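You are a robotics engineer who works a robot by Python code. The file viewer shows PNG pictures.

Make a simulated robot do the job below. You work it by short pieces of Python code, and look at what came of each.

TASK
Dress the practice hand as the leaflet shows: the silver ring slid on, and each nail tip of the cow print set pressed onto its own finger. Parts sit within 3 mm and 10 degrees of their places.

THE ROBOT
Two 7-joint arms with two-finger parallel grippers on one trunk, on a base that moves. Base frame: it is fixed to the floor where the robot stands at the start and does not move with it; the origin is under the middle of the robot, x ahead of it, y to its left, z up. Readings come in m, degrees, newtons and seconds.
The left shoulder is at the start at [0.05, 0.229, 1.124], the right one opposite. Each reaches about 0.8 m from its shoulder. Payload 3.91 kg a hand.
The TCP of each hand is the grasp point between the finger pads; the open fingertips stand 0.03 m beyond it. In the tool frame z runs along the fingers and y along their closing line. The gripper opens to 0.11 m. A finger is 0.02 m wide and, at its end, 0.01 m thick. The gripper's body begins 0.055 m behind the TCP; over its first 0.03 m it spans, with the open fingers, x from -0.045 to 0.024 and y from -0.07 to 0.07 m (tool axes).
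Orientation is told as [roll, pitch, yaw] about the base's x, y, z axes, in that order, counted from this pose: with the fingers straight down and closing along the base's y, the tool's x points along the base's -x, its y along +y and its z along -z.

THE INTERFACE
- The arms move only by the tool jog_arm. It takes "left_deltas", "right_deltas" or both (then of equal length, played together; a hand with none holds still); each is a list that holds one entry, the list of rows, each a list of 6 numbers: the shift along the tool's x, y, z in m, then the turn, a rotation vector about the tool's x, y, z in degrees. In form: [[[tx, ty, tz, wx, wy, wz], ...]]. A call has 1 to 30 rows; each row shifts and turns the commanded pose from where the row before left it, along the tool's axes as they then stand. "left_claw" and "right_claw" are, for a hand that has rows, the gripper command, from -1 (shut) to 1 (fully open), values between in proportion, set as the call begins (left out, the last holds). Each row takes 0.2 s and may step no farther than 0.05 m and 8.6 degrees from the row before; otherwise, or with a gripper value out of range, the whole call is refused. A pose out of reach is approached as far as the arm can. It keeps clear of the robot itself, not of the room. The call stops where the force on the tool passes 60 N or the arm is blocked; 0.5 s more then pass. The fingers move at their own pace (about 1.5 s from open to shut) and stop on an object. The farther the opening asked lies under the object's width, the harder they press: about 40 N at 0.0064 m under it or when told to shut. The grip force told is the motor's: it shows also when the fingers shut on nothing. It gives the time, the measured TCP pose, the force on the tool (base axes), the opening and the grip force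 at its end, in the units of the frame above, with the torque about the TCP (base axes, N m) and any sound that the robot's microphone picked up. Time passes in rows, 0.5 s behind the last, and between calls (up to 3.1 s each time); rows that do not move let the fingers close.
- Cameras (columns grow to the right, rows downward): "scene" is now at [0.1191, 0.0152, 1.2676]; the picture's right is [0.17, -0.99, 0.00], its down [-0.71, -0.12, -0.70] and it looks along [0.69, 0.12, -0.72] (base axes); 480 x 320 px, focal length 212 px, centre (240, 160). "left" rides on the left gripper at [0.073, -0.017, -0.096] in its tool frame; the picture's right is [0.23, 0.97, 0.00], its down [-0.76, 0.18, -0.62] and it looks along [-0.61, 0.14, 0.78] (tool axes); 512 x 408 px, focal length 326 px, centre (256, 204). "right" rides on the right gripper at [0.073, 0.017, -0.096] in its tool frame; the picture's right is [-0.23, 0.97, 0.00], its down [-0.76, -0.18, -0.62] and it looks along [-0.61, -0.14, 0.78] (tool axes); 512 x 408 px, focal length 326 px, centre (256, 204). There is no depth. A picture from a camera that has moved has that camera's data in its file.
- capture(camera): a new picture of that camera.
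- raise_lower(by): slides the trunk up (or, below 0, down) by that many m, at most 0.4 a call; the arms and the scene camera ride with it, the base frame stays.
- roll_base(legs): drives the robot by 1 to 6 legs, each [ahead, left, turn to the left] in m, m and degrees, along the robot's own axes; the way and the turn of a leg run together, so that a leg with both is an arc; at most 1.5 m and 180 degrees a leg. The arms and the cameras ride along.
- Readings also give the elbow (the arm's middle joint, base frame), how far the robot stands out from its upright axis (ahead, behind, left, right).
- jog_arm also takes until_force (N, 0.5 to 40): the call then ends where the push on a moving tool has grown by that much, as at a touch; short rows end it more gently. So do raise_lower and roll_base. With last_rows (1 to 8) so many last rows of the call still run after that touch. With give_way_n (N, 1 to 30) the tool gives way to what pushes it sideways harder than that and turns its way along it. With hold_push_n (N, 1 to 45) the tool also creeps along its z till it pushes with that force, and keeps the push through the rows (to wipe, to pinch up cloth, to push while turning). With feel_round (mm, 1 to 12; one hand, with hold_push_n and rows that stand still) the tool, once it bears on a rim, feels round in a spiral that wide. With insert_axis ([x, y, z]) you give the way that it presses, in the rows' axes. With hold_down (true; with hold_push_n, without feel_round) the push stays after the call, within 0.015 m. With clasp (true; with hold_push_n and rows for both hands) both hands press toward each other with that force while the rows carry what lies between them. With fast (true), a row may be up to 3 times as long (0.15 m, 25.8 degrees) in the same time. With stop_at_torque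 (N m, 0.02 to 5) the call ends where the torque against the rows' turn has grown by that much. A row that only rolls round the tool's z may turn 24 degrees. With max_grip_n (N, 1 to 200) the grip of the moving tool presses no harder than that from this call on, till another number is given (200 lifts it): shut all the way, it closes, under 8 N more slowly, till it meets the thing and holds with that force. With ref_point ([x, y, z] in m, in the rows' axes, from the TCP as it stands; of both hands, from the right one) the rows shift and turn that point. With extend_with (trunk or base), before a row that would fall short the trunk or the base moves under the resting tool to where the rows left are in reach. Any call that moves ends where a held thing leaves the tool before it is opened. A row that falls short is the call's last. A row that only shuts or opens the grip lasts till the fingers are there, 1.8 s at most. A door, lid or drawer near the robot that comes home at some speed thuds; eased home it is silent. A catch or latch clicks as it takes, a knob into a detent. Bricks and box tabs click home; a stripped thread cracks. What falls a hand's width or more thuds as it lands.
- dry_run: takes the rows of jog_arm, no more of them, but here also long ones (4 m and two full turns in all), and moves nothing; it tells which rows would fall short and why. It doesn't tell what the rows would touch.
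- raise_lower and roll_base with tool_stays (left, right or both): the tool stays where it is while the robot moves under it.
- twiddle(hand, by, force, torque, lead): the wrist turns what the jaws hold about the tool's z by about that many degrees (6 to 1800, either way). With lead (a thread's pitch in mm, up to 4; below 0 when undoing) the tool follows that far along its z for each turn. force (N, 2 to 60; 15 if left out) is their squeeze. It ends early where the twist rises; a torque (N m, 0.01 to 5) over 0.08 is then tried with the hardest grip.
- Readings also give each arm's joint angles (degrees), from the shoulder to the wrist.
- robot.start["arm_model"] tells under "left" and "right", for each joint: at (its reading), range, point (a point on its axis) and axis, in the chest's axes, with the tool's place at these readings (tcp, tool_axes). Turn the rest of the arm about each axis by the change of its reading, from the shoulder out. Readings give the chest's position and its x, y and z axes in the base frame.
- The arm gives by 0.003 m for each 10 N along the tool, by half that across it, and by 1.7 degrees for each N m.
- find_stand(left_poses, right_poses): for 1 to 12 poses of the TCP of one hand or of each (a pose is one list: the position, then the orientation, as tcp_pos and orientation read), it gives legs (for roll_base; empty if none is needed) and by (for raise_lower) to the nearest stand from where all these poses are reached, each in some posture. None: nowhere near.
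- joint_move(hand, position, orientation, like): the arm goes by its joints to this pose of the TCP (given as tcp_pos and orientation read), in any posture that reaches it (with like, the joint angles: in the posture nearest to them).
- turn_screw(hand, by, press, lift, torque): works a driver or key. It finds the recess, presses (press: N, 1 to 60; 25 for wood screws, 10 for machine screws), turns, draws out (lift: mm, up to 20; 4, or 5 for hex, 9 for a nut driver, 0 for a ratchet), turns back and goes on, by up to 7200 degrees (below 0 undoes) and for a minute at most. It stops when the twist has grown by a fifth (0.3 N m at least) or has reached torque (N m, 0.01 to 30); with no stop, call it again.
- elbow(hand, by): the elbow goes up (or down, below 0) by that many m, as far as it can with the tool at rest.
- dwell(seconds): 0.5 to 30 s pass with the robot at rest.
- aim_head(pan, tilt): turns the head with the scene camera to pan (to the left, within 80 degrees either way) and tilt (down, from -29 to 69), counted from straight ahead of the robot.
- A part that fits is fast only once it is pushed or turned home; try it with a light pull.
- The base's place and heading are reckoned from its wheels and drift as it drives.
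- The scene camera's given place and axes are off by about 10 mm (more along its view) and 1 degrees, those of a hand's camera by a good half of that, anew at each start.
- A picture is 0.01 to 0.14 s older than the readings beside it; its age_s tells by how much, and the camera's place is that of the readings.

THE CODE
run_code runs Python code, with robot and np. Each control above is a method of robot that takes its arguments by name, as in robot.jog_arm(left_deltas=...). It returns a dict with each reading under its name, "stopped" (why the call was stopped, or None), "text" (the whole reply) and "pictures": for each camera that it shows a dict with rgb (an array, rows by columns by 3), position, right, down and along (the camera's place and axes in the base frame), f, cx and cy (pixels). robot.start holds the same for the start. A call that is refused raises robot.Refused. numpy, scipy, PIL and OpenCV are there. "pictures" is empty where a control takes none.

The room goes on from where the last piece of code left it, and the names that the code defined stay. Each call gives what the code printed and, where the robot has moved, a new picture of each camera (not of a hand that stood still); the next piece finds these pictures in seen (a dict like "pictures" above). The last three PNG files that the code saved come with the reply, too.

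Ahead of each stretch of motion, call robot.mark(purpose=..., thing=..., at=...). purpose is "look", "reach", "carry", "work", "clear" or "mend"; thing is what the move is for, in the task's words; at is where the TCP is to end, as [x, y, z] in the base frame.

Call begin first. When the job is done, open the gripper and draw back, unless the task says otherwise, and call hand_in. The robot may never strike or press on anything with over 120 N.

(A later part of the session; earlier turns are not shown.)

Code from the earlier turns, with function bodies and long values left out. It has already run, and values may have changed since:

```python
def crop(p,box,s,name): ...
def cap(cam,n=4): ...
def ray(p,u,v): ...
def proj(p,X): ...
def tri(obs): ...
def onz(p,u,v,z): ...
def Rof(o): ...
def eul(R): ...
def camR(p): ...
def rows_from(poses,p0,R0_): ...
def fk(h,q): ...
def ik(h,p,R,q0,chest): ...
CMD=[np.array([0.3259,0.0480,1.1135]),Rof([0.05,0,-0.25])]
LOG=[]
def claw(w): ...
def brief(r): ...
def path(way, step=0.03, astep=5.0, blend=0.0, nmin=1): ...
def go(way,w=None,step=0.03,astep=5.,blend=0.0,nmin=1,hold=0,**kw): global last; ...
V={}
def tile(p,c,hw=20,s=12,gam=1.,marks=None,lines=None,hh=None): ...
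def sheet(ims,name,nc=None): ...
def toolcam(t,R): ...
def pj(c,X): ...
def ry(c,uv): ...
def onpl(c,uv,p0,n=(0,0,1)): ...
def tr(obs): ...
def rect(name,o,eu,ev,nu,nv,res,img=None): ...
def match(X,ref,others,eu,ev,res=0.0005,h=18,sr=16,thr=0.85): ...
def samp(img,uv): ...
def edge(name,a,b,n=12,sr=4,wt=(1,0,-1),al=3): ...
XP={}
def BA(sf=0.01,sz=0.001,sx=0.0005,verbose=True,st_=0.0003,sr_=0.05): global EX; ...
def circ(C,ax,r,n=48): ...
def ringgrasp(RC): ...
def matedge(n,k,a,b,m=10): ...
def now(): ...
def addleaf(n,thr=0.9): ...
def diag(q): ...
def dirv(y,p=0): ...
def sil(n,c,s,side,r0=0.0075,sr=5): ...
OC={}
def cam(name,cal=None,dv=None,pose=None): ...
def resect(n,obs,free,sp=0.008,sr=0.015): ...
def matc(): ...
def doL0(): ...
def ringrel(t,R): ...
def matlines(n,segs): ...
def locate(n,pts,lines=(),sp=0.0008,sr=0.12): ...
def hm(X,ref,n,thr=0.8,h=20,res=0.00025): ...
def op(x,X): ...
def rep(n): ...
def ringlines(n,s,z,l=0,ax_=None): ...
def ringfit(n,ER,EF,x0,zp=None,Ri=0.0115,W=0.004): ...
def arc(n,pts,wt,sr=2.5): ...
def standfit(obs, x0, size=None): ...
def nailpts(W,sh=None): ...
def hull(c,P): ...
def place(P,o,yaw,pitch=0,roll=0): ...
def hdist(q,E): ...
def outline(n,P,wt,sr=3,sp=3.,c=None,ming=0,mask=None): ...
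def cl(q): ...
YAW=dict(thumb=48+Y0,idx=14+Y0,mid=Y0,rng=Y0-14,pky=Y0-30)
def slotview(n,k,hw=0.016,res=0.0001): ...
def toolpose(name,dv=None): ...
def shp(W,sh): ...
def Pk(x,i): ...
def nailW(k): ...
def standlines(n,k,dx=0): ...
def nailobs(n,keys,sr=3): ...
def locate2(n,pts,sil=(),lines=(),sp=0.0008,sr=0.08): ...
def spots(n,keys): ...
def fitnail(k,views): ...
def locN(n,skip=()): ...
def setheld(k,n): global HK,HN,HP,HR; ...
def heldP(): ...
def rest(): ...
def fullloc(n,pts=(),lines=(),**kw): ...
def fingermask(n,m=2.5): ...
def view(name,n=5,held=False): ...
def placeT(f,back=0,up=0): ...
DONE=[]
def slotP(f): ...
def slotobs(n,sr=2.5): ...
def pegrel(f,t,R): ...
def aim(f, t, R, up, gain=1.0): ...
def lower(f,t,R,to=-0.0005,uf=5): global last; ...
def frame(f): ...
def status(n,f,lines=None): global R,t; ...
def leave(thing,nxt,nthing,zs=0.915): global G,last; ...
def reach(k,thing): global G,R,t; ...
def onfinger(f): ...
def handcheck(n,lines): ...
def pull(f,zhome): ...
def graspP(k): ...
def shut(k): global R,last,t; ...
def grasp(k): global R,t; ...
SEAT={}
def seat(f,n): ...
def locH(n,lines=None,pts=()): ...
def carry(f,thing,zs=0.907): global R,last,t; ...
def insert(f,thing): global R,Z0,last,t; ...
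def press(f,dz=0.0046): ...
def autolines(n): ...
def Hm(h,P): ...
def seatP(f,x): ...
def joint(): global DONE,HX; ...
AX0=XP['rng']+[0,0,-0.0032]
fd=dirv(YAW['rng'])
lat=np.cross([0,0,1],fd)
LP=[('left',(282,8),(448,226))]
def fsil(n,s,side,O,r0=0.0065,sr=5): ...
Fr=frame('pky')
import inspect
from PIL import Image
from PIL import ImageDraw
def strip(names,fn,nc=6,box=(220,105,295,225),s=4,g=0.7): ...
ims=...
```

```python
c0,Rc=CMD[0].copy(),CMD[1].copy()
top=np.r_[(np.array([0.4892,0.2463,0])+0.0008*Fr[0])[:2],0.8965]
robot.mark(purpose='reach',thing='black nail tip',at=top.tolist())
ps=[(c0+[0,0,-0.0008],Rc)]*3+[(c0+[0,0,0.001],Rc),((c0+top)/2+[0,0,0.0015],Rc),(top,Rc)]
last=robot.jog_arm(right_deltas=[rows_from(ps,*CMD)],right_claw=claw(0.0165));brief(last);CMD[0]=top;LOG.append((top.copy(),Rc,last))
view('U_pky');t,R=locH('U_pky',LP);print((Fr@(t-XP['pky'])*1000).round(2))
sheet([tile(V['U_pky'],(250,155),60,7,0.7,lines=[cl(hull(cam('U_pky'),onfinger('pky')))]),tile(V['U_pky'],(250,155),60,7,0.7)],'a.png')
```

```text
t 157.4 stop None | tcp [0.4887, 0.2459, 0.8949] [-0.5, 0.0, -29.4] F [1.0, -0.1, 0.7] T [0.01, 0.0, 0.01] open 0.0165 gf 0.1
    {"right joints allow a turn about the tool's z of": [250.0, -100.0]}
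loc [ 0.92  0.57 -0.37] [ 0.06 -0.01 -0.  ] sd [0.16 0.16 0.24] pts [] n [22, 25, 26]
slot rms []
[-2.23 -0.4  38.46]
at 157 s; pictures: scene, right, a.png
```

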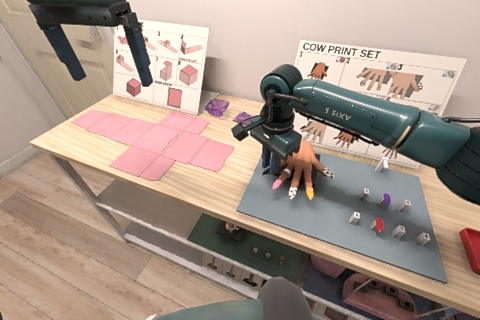

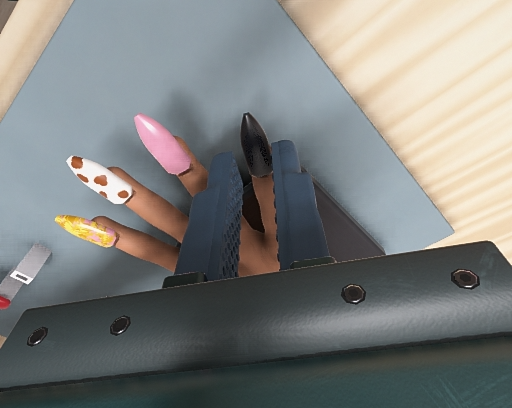

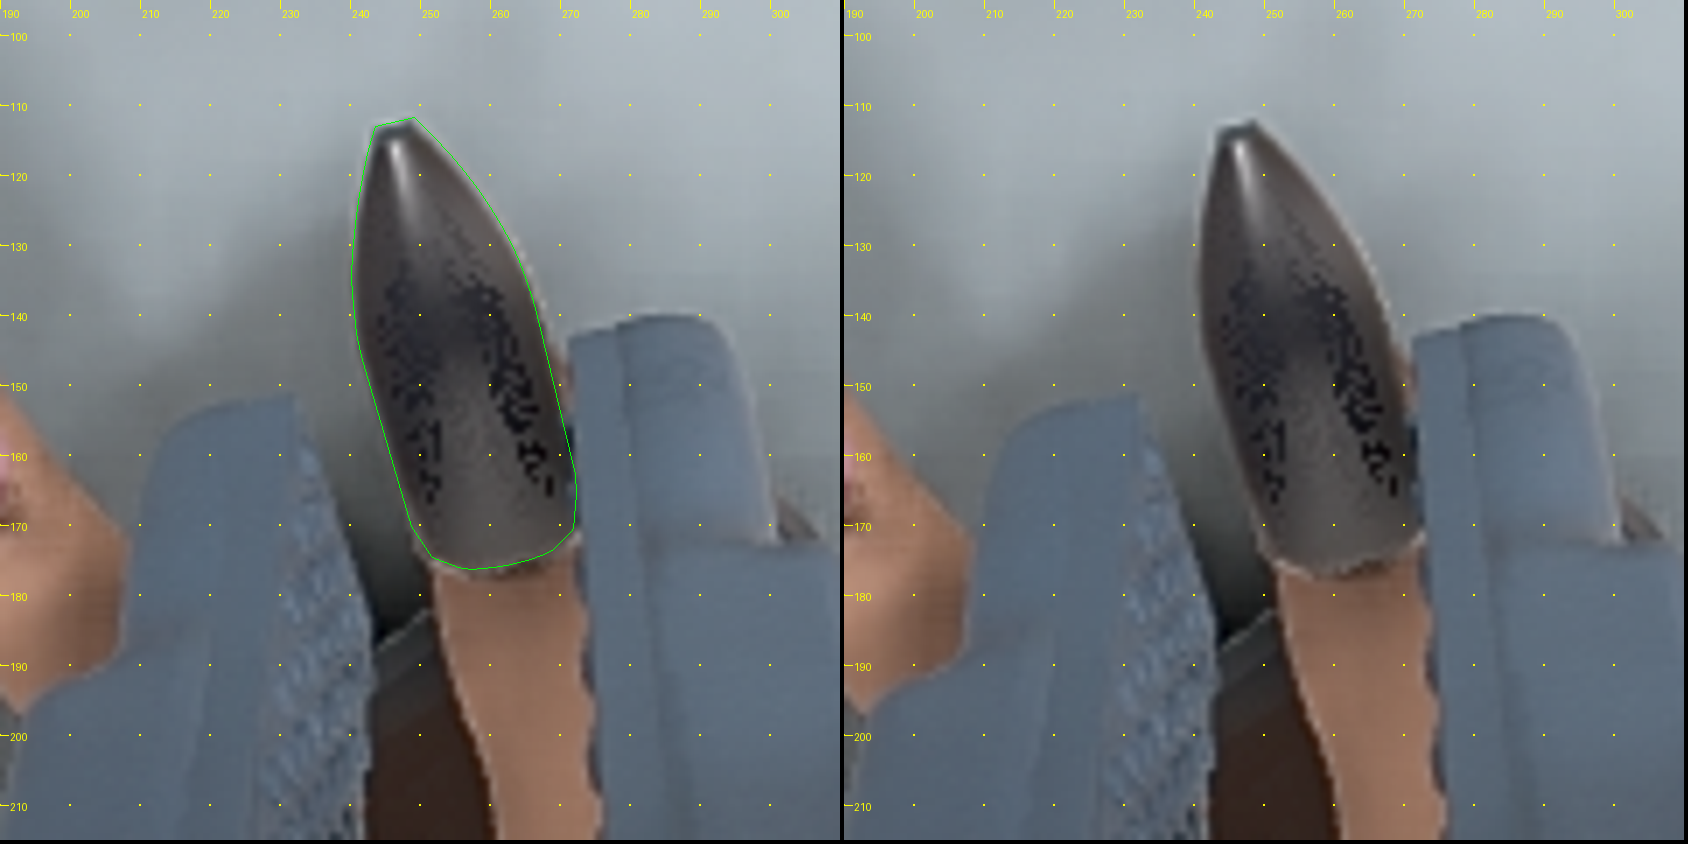

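```python
c0,Rc=CMD[0].copy(),CMD[1].copy()
xy=c0[:2]+[-0.0002,-0.0005]
robot.mark(purpose='work',thing='black nail tip',at=[xy[0],xy[1],0.891])
zs=[0.8963,0.896,0.8956,0.895,0.894,0.8927,0.8912,0.8897,0.8882,0.8869,0.886,0.886,0.886,0.886]
ps=[(np.r_[c0[:2]+(xy-c0[:2])*min(1,(i+1)/5),z],Rc) for i,z in enumerate(zs)]
last=robot.jog_arm(right_deltas=[rows_from(ps,*CMD)],right_claw=-1);brief(last);CMD[0]=ps[-1][0];LOG.append((CMD[0].copy(),Rc,last))
view('TP_pky');t,R=locH('TP_pky',LP);print((Fr@(t-XP['pky'])*1000).round(2), Fr@last['right_mean force'],Fr@last['right_ft_torque'])
sheet([tile(V['TP_pky'],(250,155),60,7,0.7,lines=[cl(hull(cam('TP_pky'),onfinger('pky')))])],'a.png')
```

```text
t 161.0 stop None | tcp [0.4896, 0.2476, 0.8914] [-0.5, 0.0, -29.4] F [-2.1, -2.7, 9.4] T [-0.08, 0.08, 0.01] open 0.0 gf 0.0
    {'left_mean force': [-0.06, 0.22, 0.17], 'right_mean force': [-2.85, -2.09, 9.95], "right joints allow a turn about the tool's z of": [250.0, -100.0], 'heard': 'snap'}
loc [ 0.25 -0.14  0.15] [0.08 0.   0.01] sd [0.15 0.16 0.25] pts [] n [23, 25, 25]
slot rms []
[-2.13 -0.64 34.41] [-1.4674 -3.2152  9.95  ] [-0.1089  0.0308  0.01  ]
at 161 s; pictures: scene, right, a.png
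```

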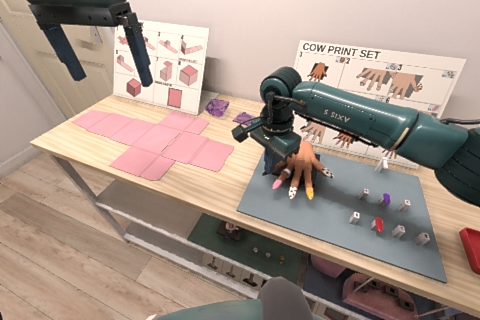

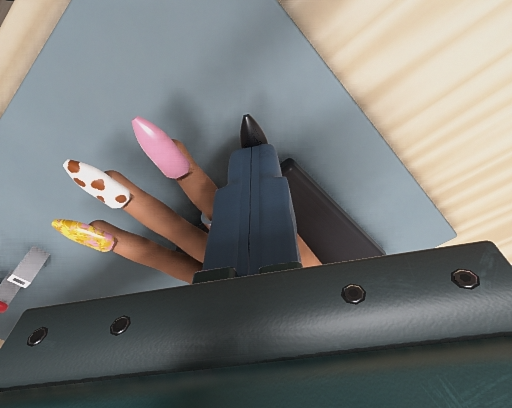

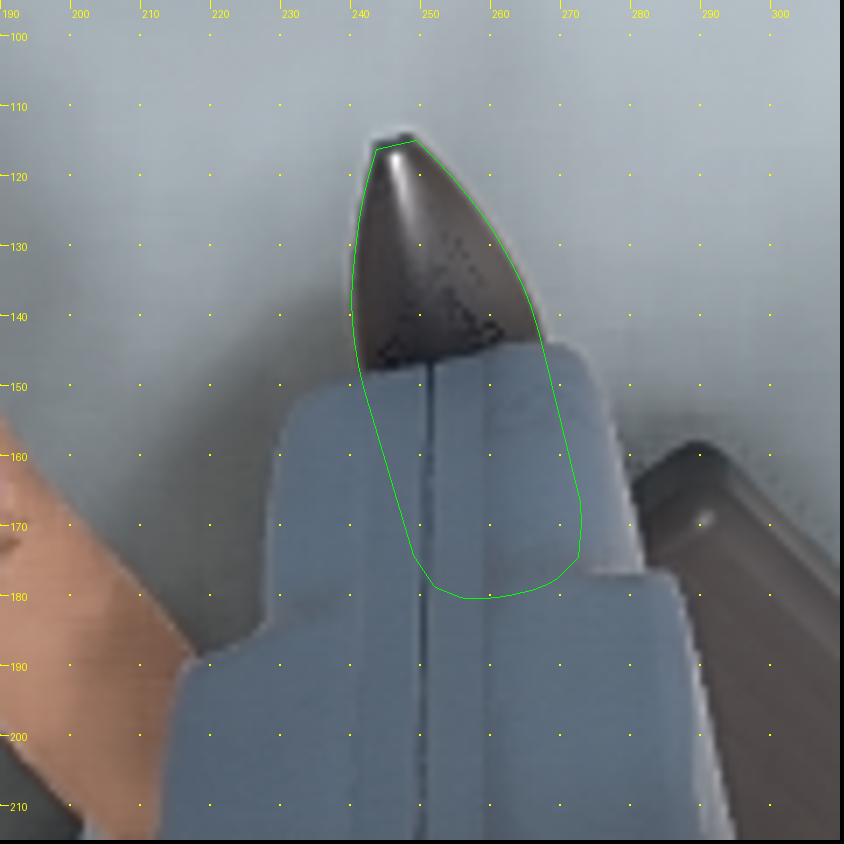

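```python
c0,Rc=CMD[0].copy(),CMD[1].copy()
end=np.array([0.450,0.235,0.98])
robot.mark(purpose='clear',thing='black nail tip',at=end.tolist())
ps=[(c0+[0.0003,0.0003,0.004],Rc),(c0+[0.0003,0.0003,0.013],Rc)]
last=robot.jog_arm(right_deltas=[rows_from(ps,*CMD)]);brief(last);CMD[0]=ps[-1][0];LOG.append((CMD[0].copy(),Rc,last))
if last['stopped'] is None and 'heard' not in last:
    go([(CMD[0]+[0,0,0.02],Rc),(end,Rc)],w=0.11,step=0.014,blend=1.0,max_grip_n=200)
DONE.append('pky')
view('F1',n=10)
Image.fromarray(V['F1']['rgb']).resize((1536,1224),Image.LANCZOS).save('r.png')
S=cap('scene',12);Image.fromarray(S['rgb'][30:290,220:480]).resize((1300,1300),Image.LANCZOS).save('s.png')
```

```text
t 162.0 stop None | tcp [0.4898, 0.246, 0.8984] [-0.5, 0.0, -29.4] F [0.2, -0.3, -0.4] T [0.01, 0.0, 0.0] open 0.0 gf 0.1
    {"right joints allow a turn about the tool's z of": [250.0, -100.0]}
t 164.3 stop None | tcp [0.449, 0.2373, 0.9803] [-0.9, 0.0, -29.4] F [-0.2, -0.1, -1.3] T [-0.01, -0.03, 0.02] open 0.1098 gf 0.1
    {"right joints allow a turn about the tool's z of": [240.0, -100.0]}
   cmd [0.45  0.235 0.98 ] [ -0.43  -0.13 -29.32]
at 164 s; pictures: scene, right, r.png, s.png
```

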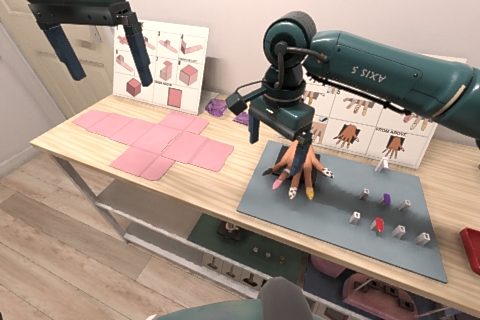

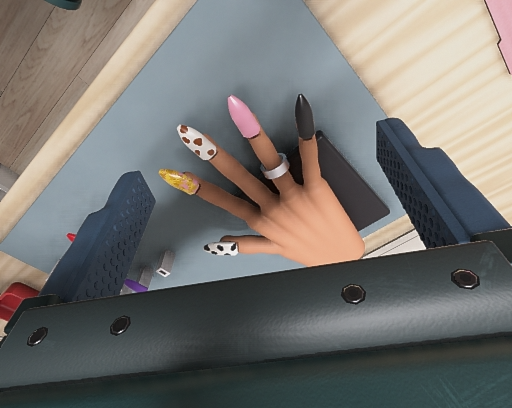

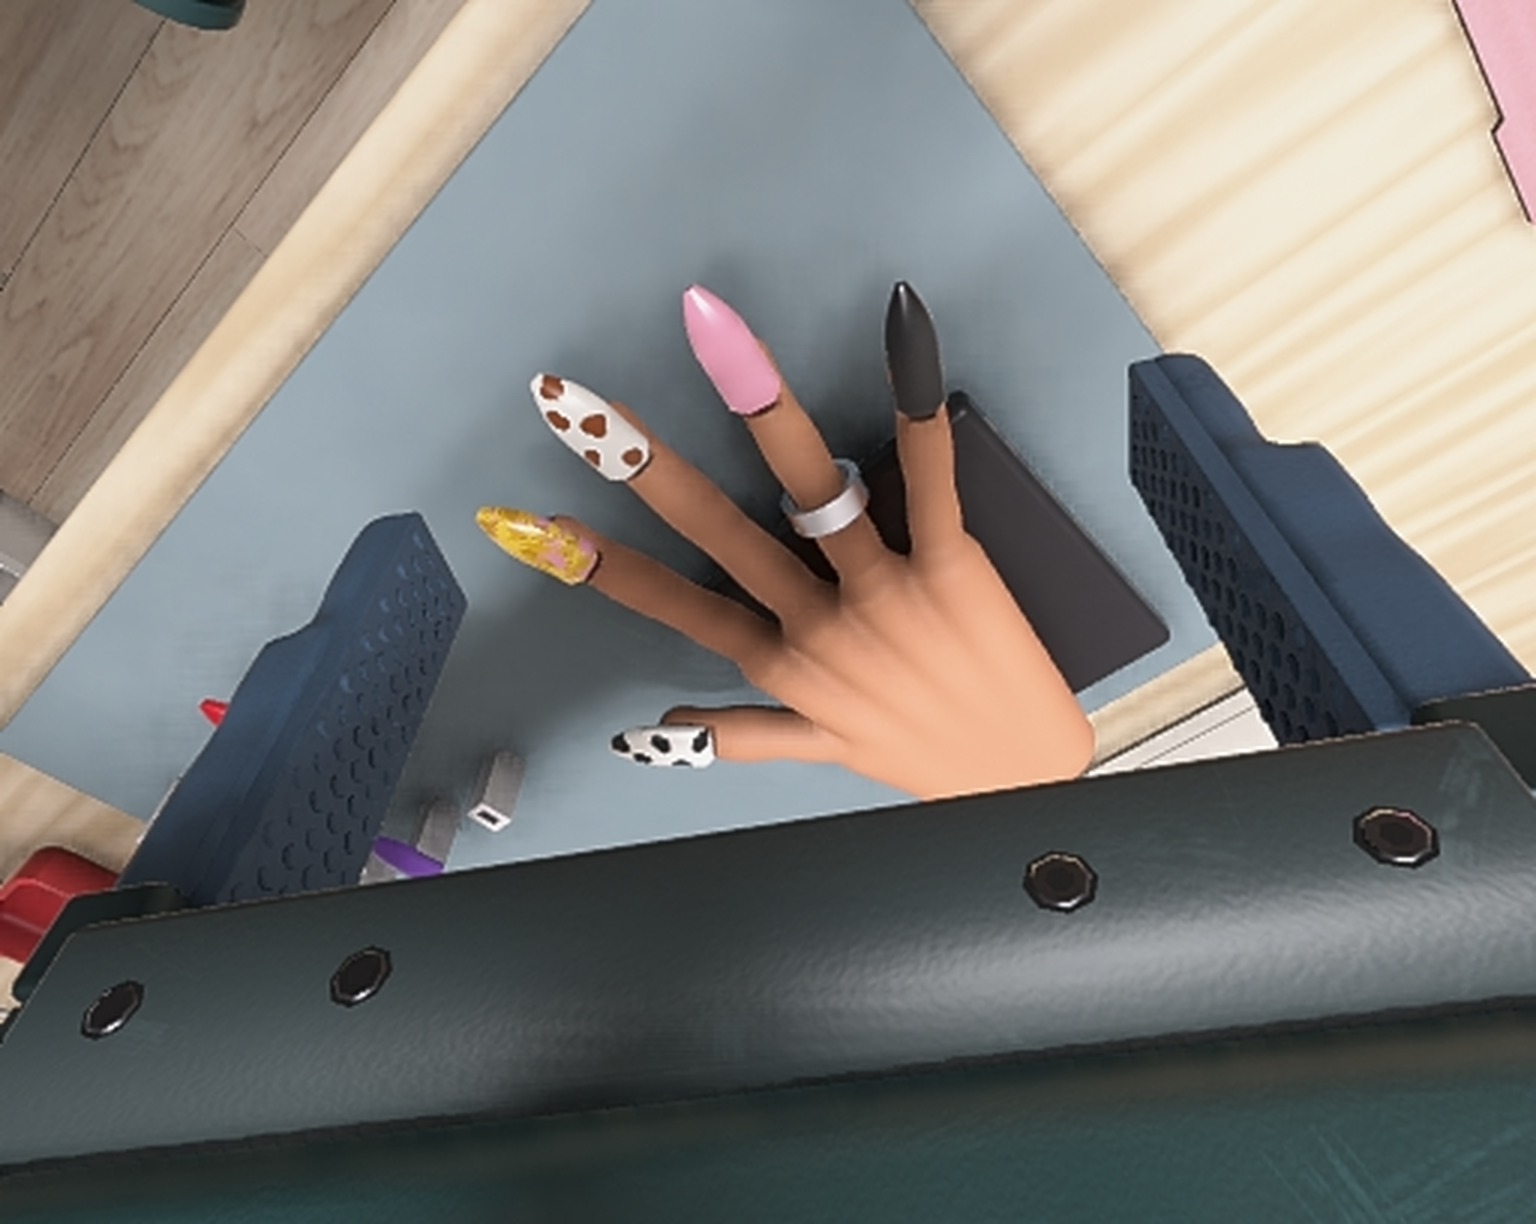

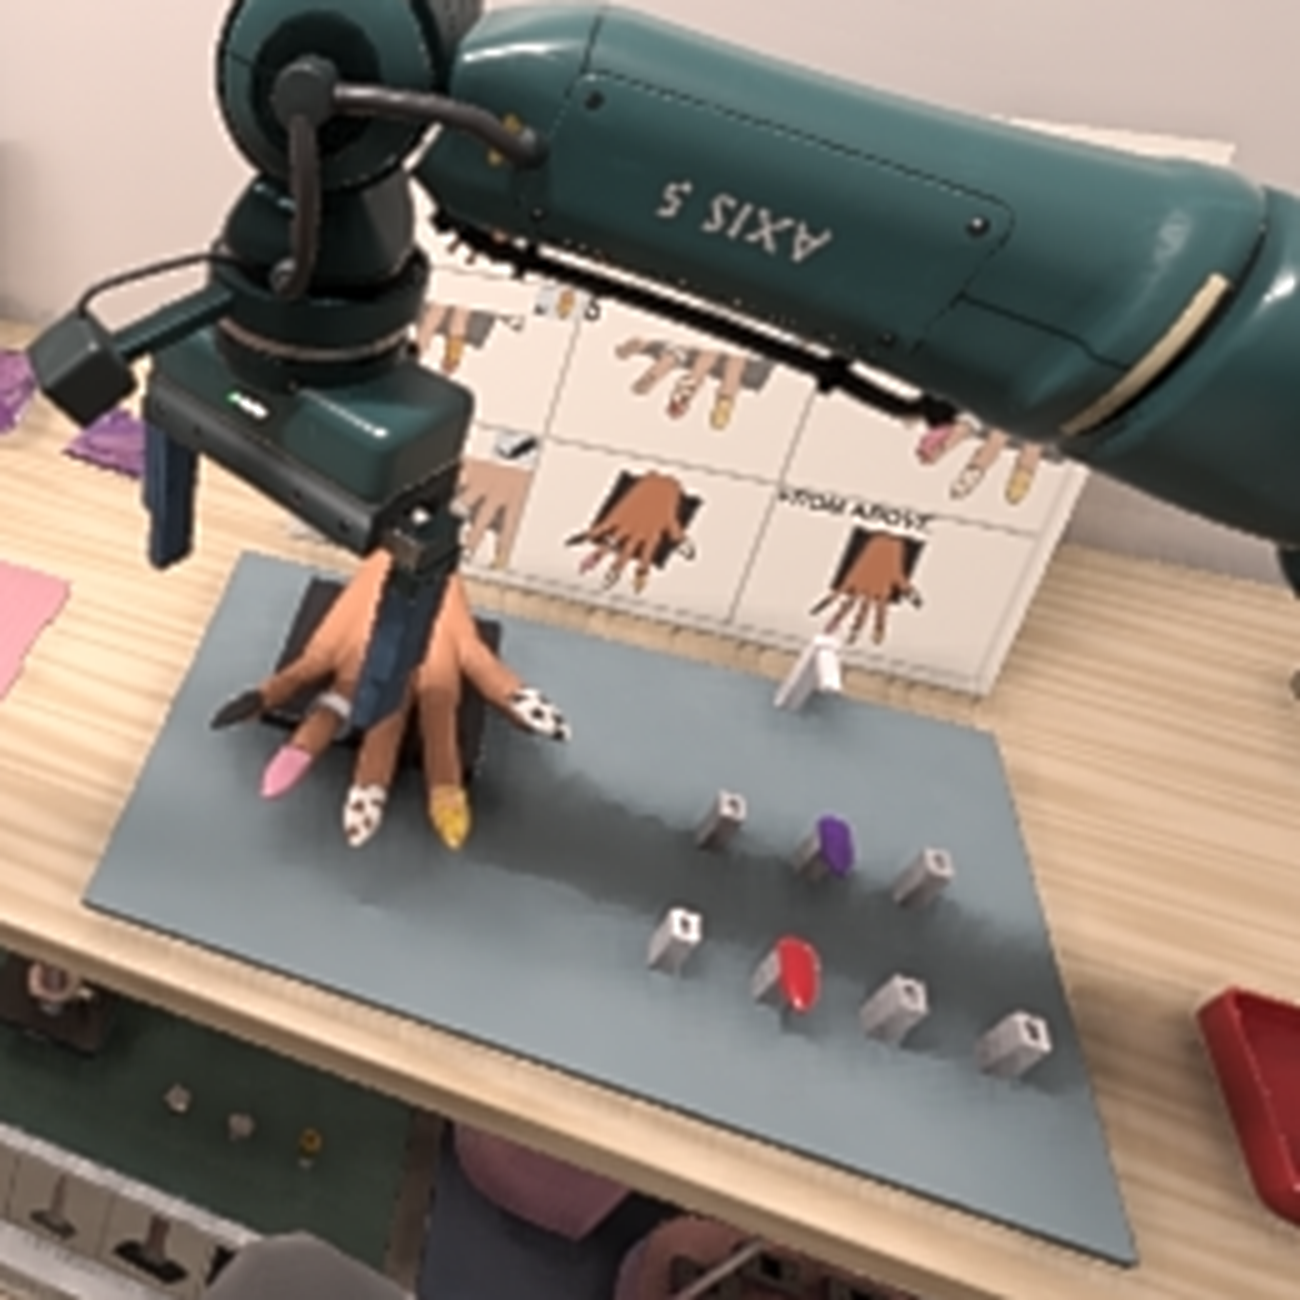

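```python
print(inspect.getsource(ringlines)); print(list(SEAT))
t,R=locH('F1')
c=cam('F1')
q=pj(c,XP['rng']+0.042*dirv(YAW['rng'])+[0,0,-0.006])
sheet([tile(V['F1'],q,28,10,0.7),tile(V['F1'],q,28,10,0.7,lines=ringlines('F1',41,-1.55)),tile(V['F1'],q,28,10,0.7,lines=ringlines('F1',43,-1.55))],'a.png')
sheet([tile(V['F1'],(240,175),95,6,0.8,lines=[cl(hull(c,onfinger(f))) for f in YAW])],'b.png')
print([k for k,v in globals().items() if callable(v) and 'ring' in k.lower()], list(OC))
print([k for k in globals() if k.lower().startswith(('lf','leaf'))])
```

```text
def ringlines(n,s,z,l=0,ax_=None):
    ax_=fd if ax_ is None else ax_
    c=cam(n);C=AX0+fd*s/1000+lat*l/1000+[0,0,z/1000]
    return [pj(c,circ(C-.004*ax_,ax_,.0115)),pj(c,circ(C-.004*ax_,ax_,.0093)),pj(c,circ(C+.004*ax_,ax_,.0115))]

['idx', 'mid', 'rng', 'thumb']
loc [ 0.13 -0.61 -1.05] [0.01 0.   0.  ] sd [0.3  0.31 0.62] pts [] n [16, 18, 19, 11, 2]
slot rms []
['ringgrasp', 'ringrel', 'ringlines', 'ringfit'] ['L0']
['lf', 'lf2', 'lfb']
at 164 s; pictures: a.png, b.png
```

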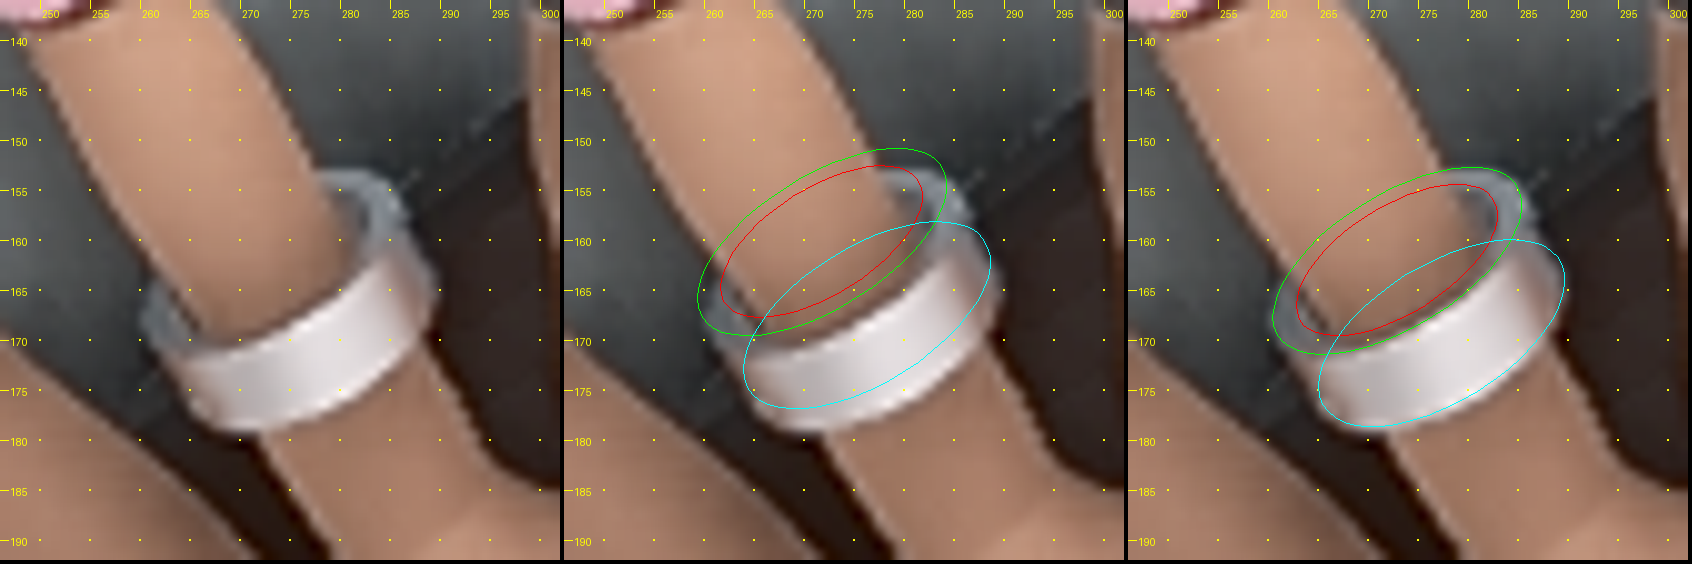

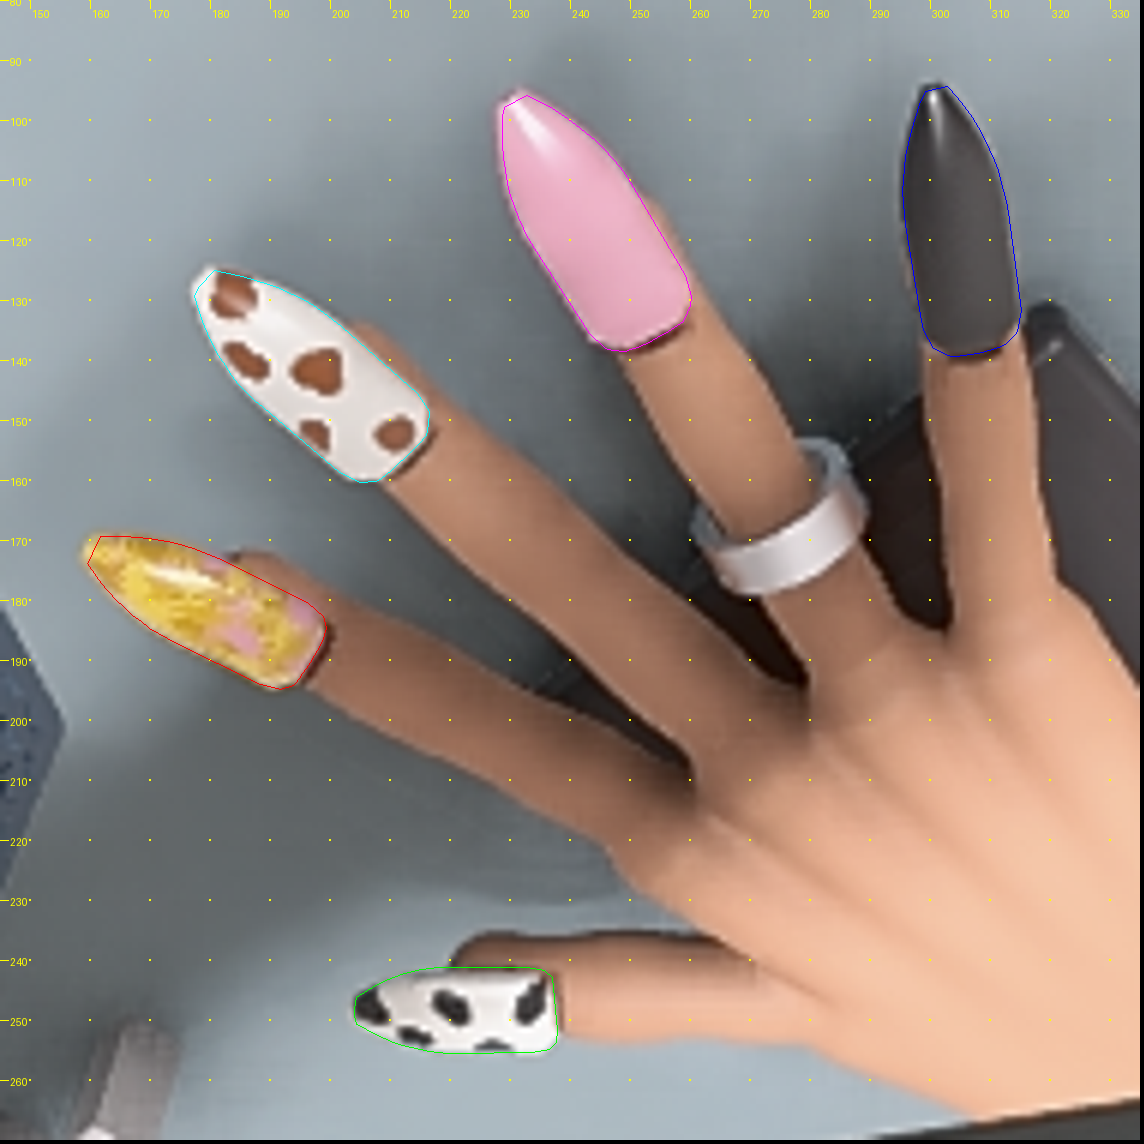

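```python
print(AX0,XP['rng'],fd,lat,(AX0-XP['rng'])@fd*1000,(AX0-XP['rng'])@lat*1000,(AX0-XP['rng'])[2]*1000)
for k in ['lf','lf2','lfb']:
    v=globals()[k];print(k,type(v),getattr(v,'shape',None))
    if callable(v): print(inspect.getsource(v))
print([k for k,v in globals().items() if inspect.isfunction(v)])
P=np.array([XP[k] for k in XP if k.startswith('lf') or k.startswith('leafIn')]);Cn=P.mean(0);nrm=np.linalg.svd(P-Cn)[2][2];nrm*=np.sign(nrm[2]);print(Cn,nrm,((P-Cn)@nrm*1000).round(1))
eu=np.cross([0,0,1],nrm);eu/=np.linalg.norm(eu);eu*=-np.sign(eu[1]);ev=np.cross(nrm,eu);ev*=np.sign(ev[2])
import cv2
def rectL(n,u0,u1,v0,v1,res):
    U,Vv=np.meshgrid(np.arange(u0,u1,res),np.arange(v1,v0,-res));X=XP['leafInL']+U[...,None]*eu/1000+Vv[...,None]*ev/1000
    q=pj(cam(n),X.reshape(-1,3)).reshape(U.shape+(2,)).astype(np.float32)-0.5
    return cv2.remap(V[n]['rgb'],q[...,0],q[...,1],cv2.INTER_CUBIC)
ims=[]
for n in ['R1','R2','R3','R4','R6','R7','R8','R9','R10','R17','R20','L0']:
    im=Image.fromarray(rectL(n,-10,420,-10,270,0.75));ImageDraw.Draw(im).text((4,4),n,fill='red');ims.append(im)
sheet(ims,'a.png',3)
```

```text
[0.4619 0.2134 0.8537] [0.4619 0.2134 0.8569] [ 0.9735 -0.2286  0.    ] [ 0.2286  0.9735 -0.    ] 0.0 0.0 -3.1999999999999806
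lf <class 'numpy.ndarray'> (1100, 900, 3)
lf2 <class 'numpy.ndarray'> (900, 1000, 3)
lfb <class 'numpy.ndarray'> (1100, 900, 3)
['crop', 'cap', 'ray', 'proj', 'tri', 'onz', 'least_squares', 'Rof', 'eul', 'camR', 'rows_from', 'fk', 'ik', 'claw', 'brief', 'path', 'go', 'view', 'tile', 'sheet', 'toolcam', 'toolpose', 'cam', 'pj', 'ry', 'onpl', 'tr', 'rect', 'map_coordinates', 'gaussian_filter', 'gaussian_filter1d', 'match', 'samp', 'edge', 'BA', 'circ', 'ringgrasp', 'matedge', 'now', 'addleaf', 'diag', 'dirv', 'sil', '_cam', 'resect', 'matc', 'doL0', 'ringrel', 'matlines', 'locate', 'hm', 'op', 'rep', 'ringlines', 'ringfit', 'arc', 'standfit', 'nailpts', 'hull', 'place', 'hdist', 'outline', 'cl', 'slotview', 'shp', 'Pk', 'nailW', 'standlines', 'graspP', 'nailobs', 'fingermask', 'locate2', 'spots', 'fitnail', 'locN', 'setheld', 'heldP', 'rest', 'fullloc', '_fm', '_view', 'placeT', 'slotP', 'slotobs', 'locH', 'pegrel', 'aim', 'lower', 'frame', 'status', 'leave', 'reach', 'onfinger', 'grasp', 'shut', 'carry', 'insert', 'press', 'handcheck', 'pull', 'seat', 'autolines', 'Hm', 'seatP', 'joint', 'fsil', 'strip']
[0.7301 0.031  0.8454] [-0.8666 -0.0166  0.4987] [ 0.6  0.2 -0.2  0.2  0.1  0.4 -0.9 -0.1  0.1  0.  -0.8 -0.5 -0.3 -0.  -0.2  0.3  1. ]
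at 164 s; pictures: a.png
```

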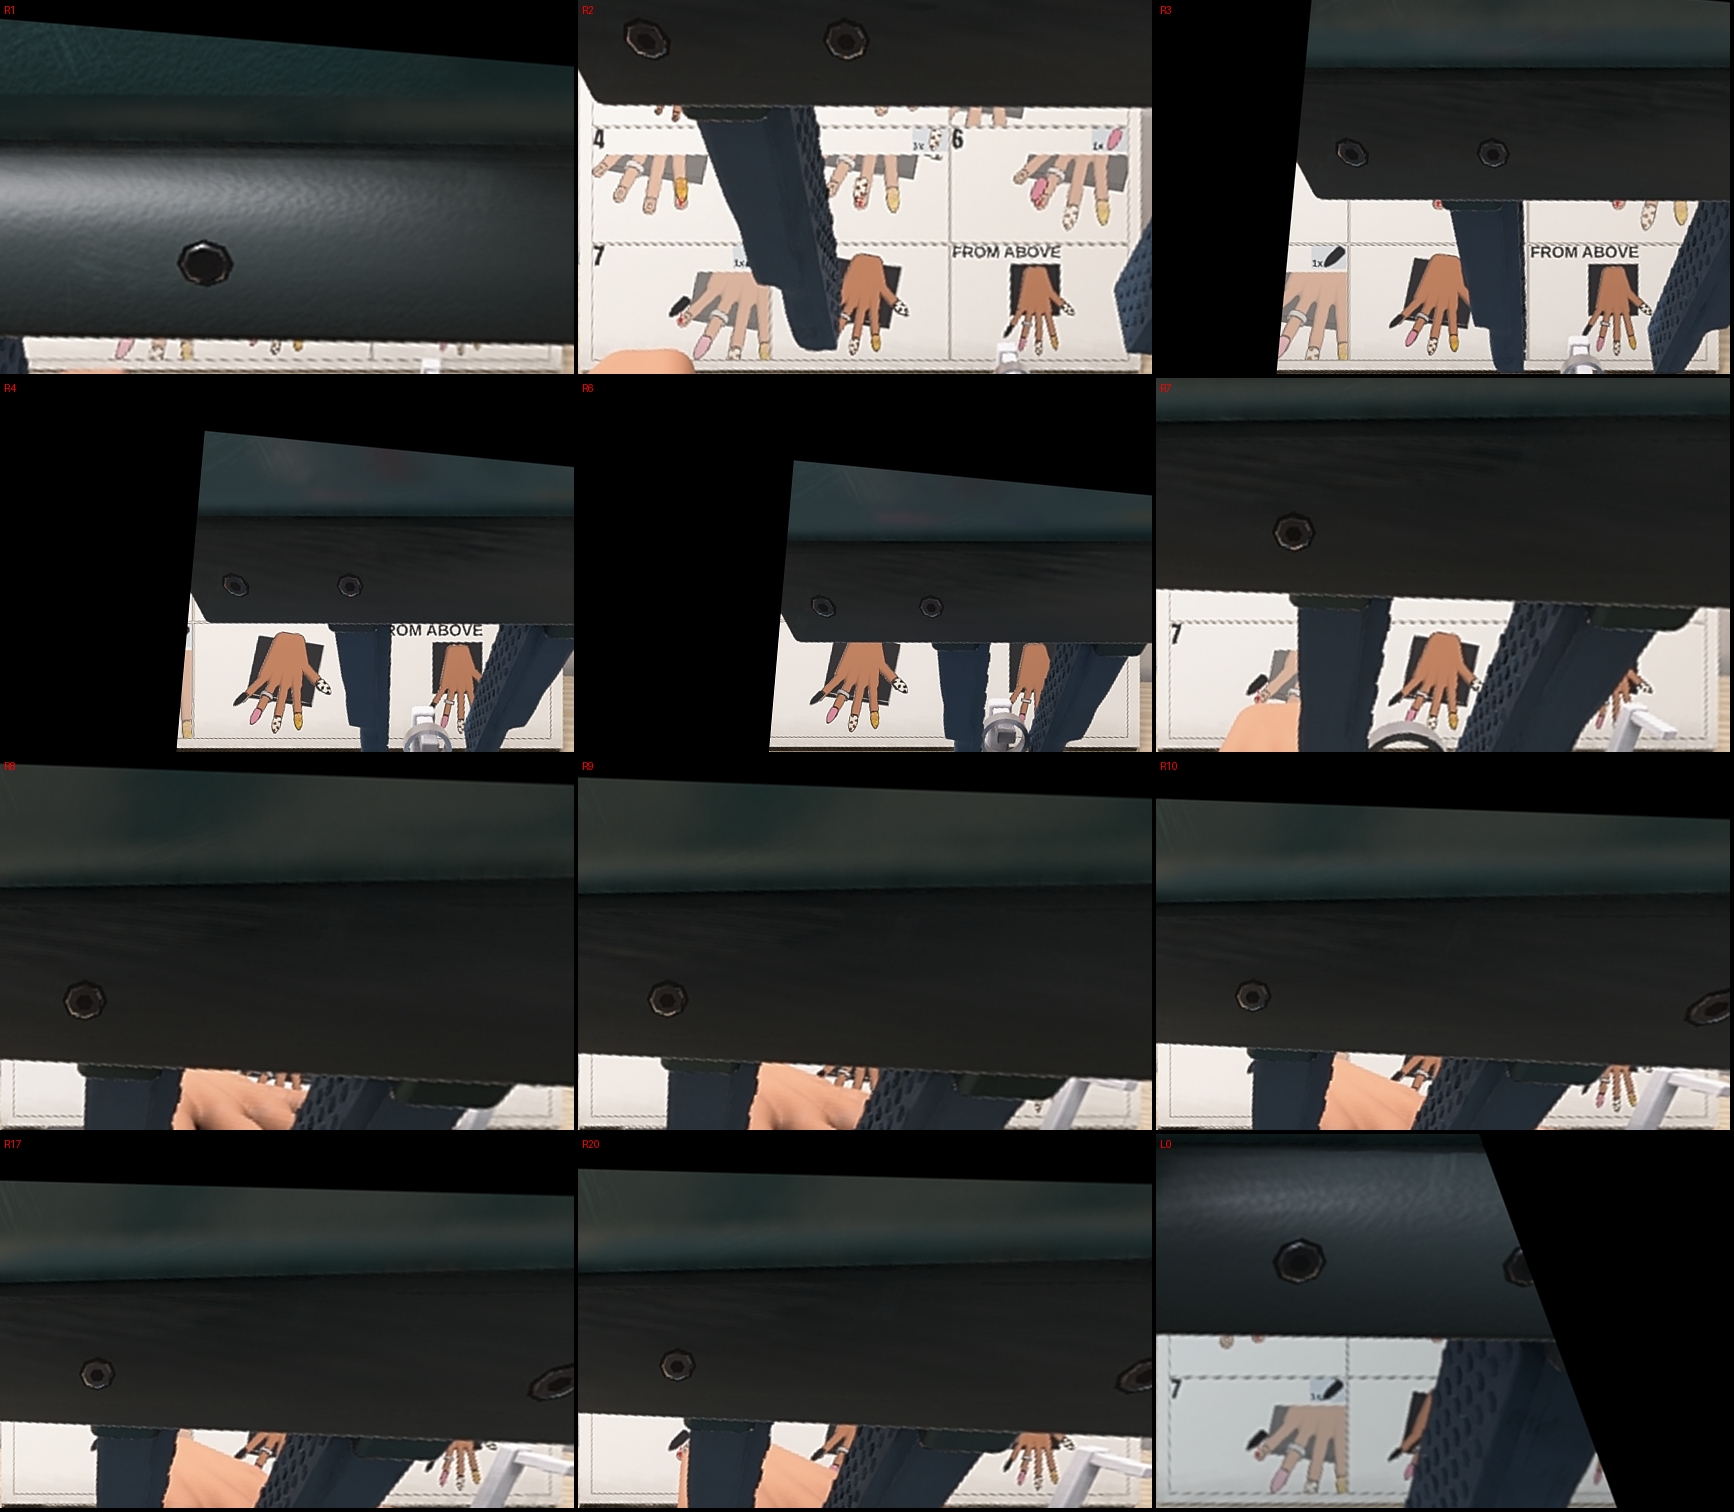

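```python
A4=rectL('R4',155,250,0,85,0.08);A6=rectL('R6',155,250,0,85,0.08);A5=rectL('R5',155,250,0,85,0.08)
def grid(a,step=100):
    im=Image.fromarray(a);d=ImageDraw.Draw(im)
    for x in range(0,im.width,step): d.line([(x,0),(x,10)],fill='blue');d.text((x+2,10),str(x),fill='blue')
    for y in range(0,im.height,step): d.line([(0,y),(10,y)],fill='blue');d.text((12,y),str(y),fill='blue')
    return im
grid(A4).save('a.png')
B4=rectL('R4',300,375,0,80,0.08);B3=rectL('R3',300,375,0,80,0.08)
sheet([grid(B4),grid(B3)],'b.png')
grid(A6).save('c.png')
```

```text
at 164 s; pictures: a.png, b.png, c.png
```

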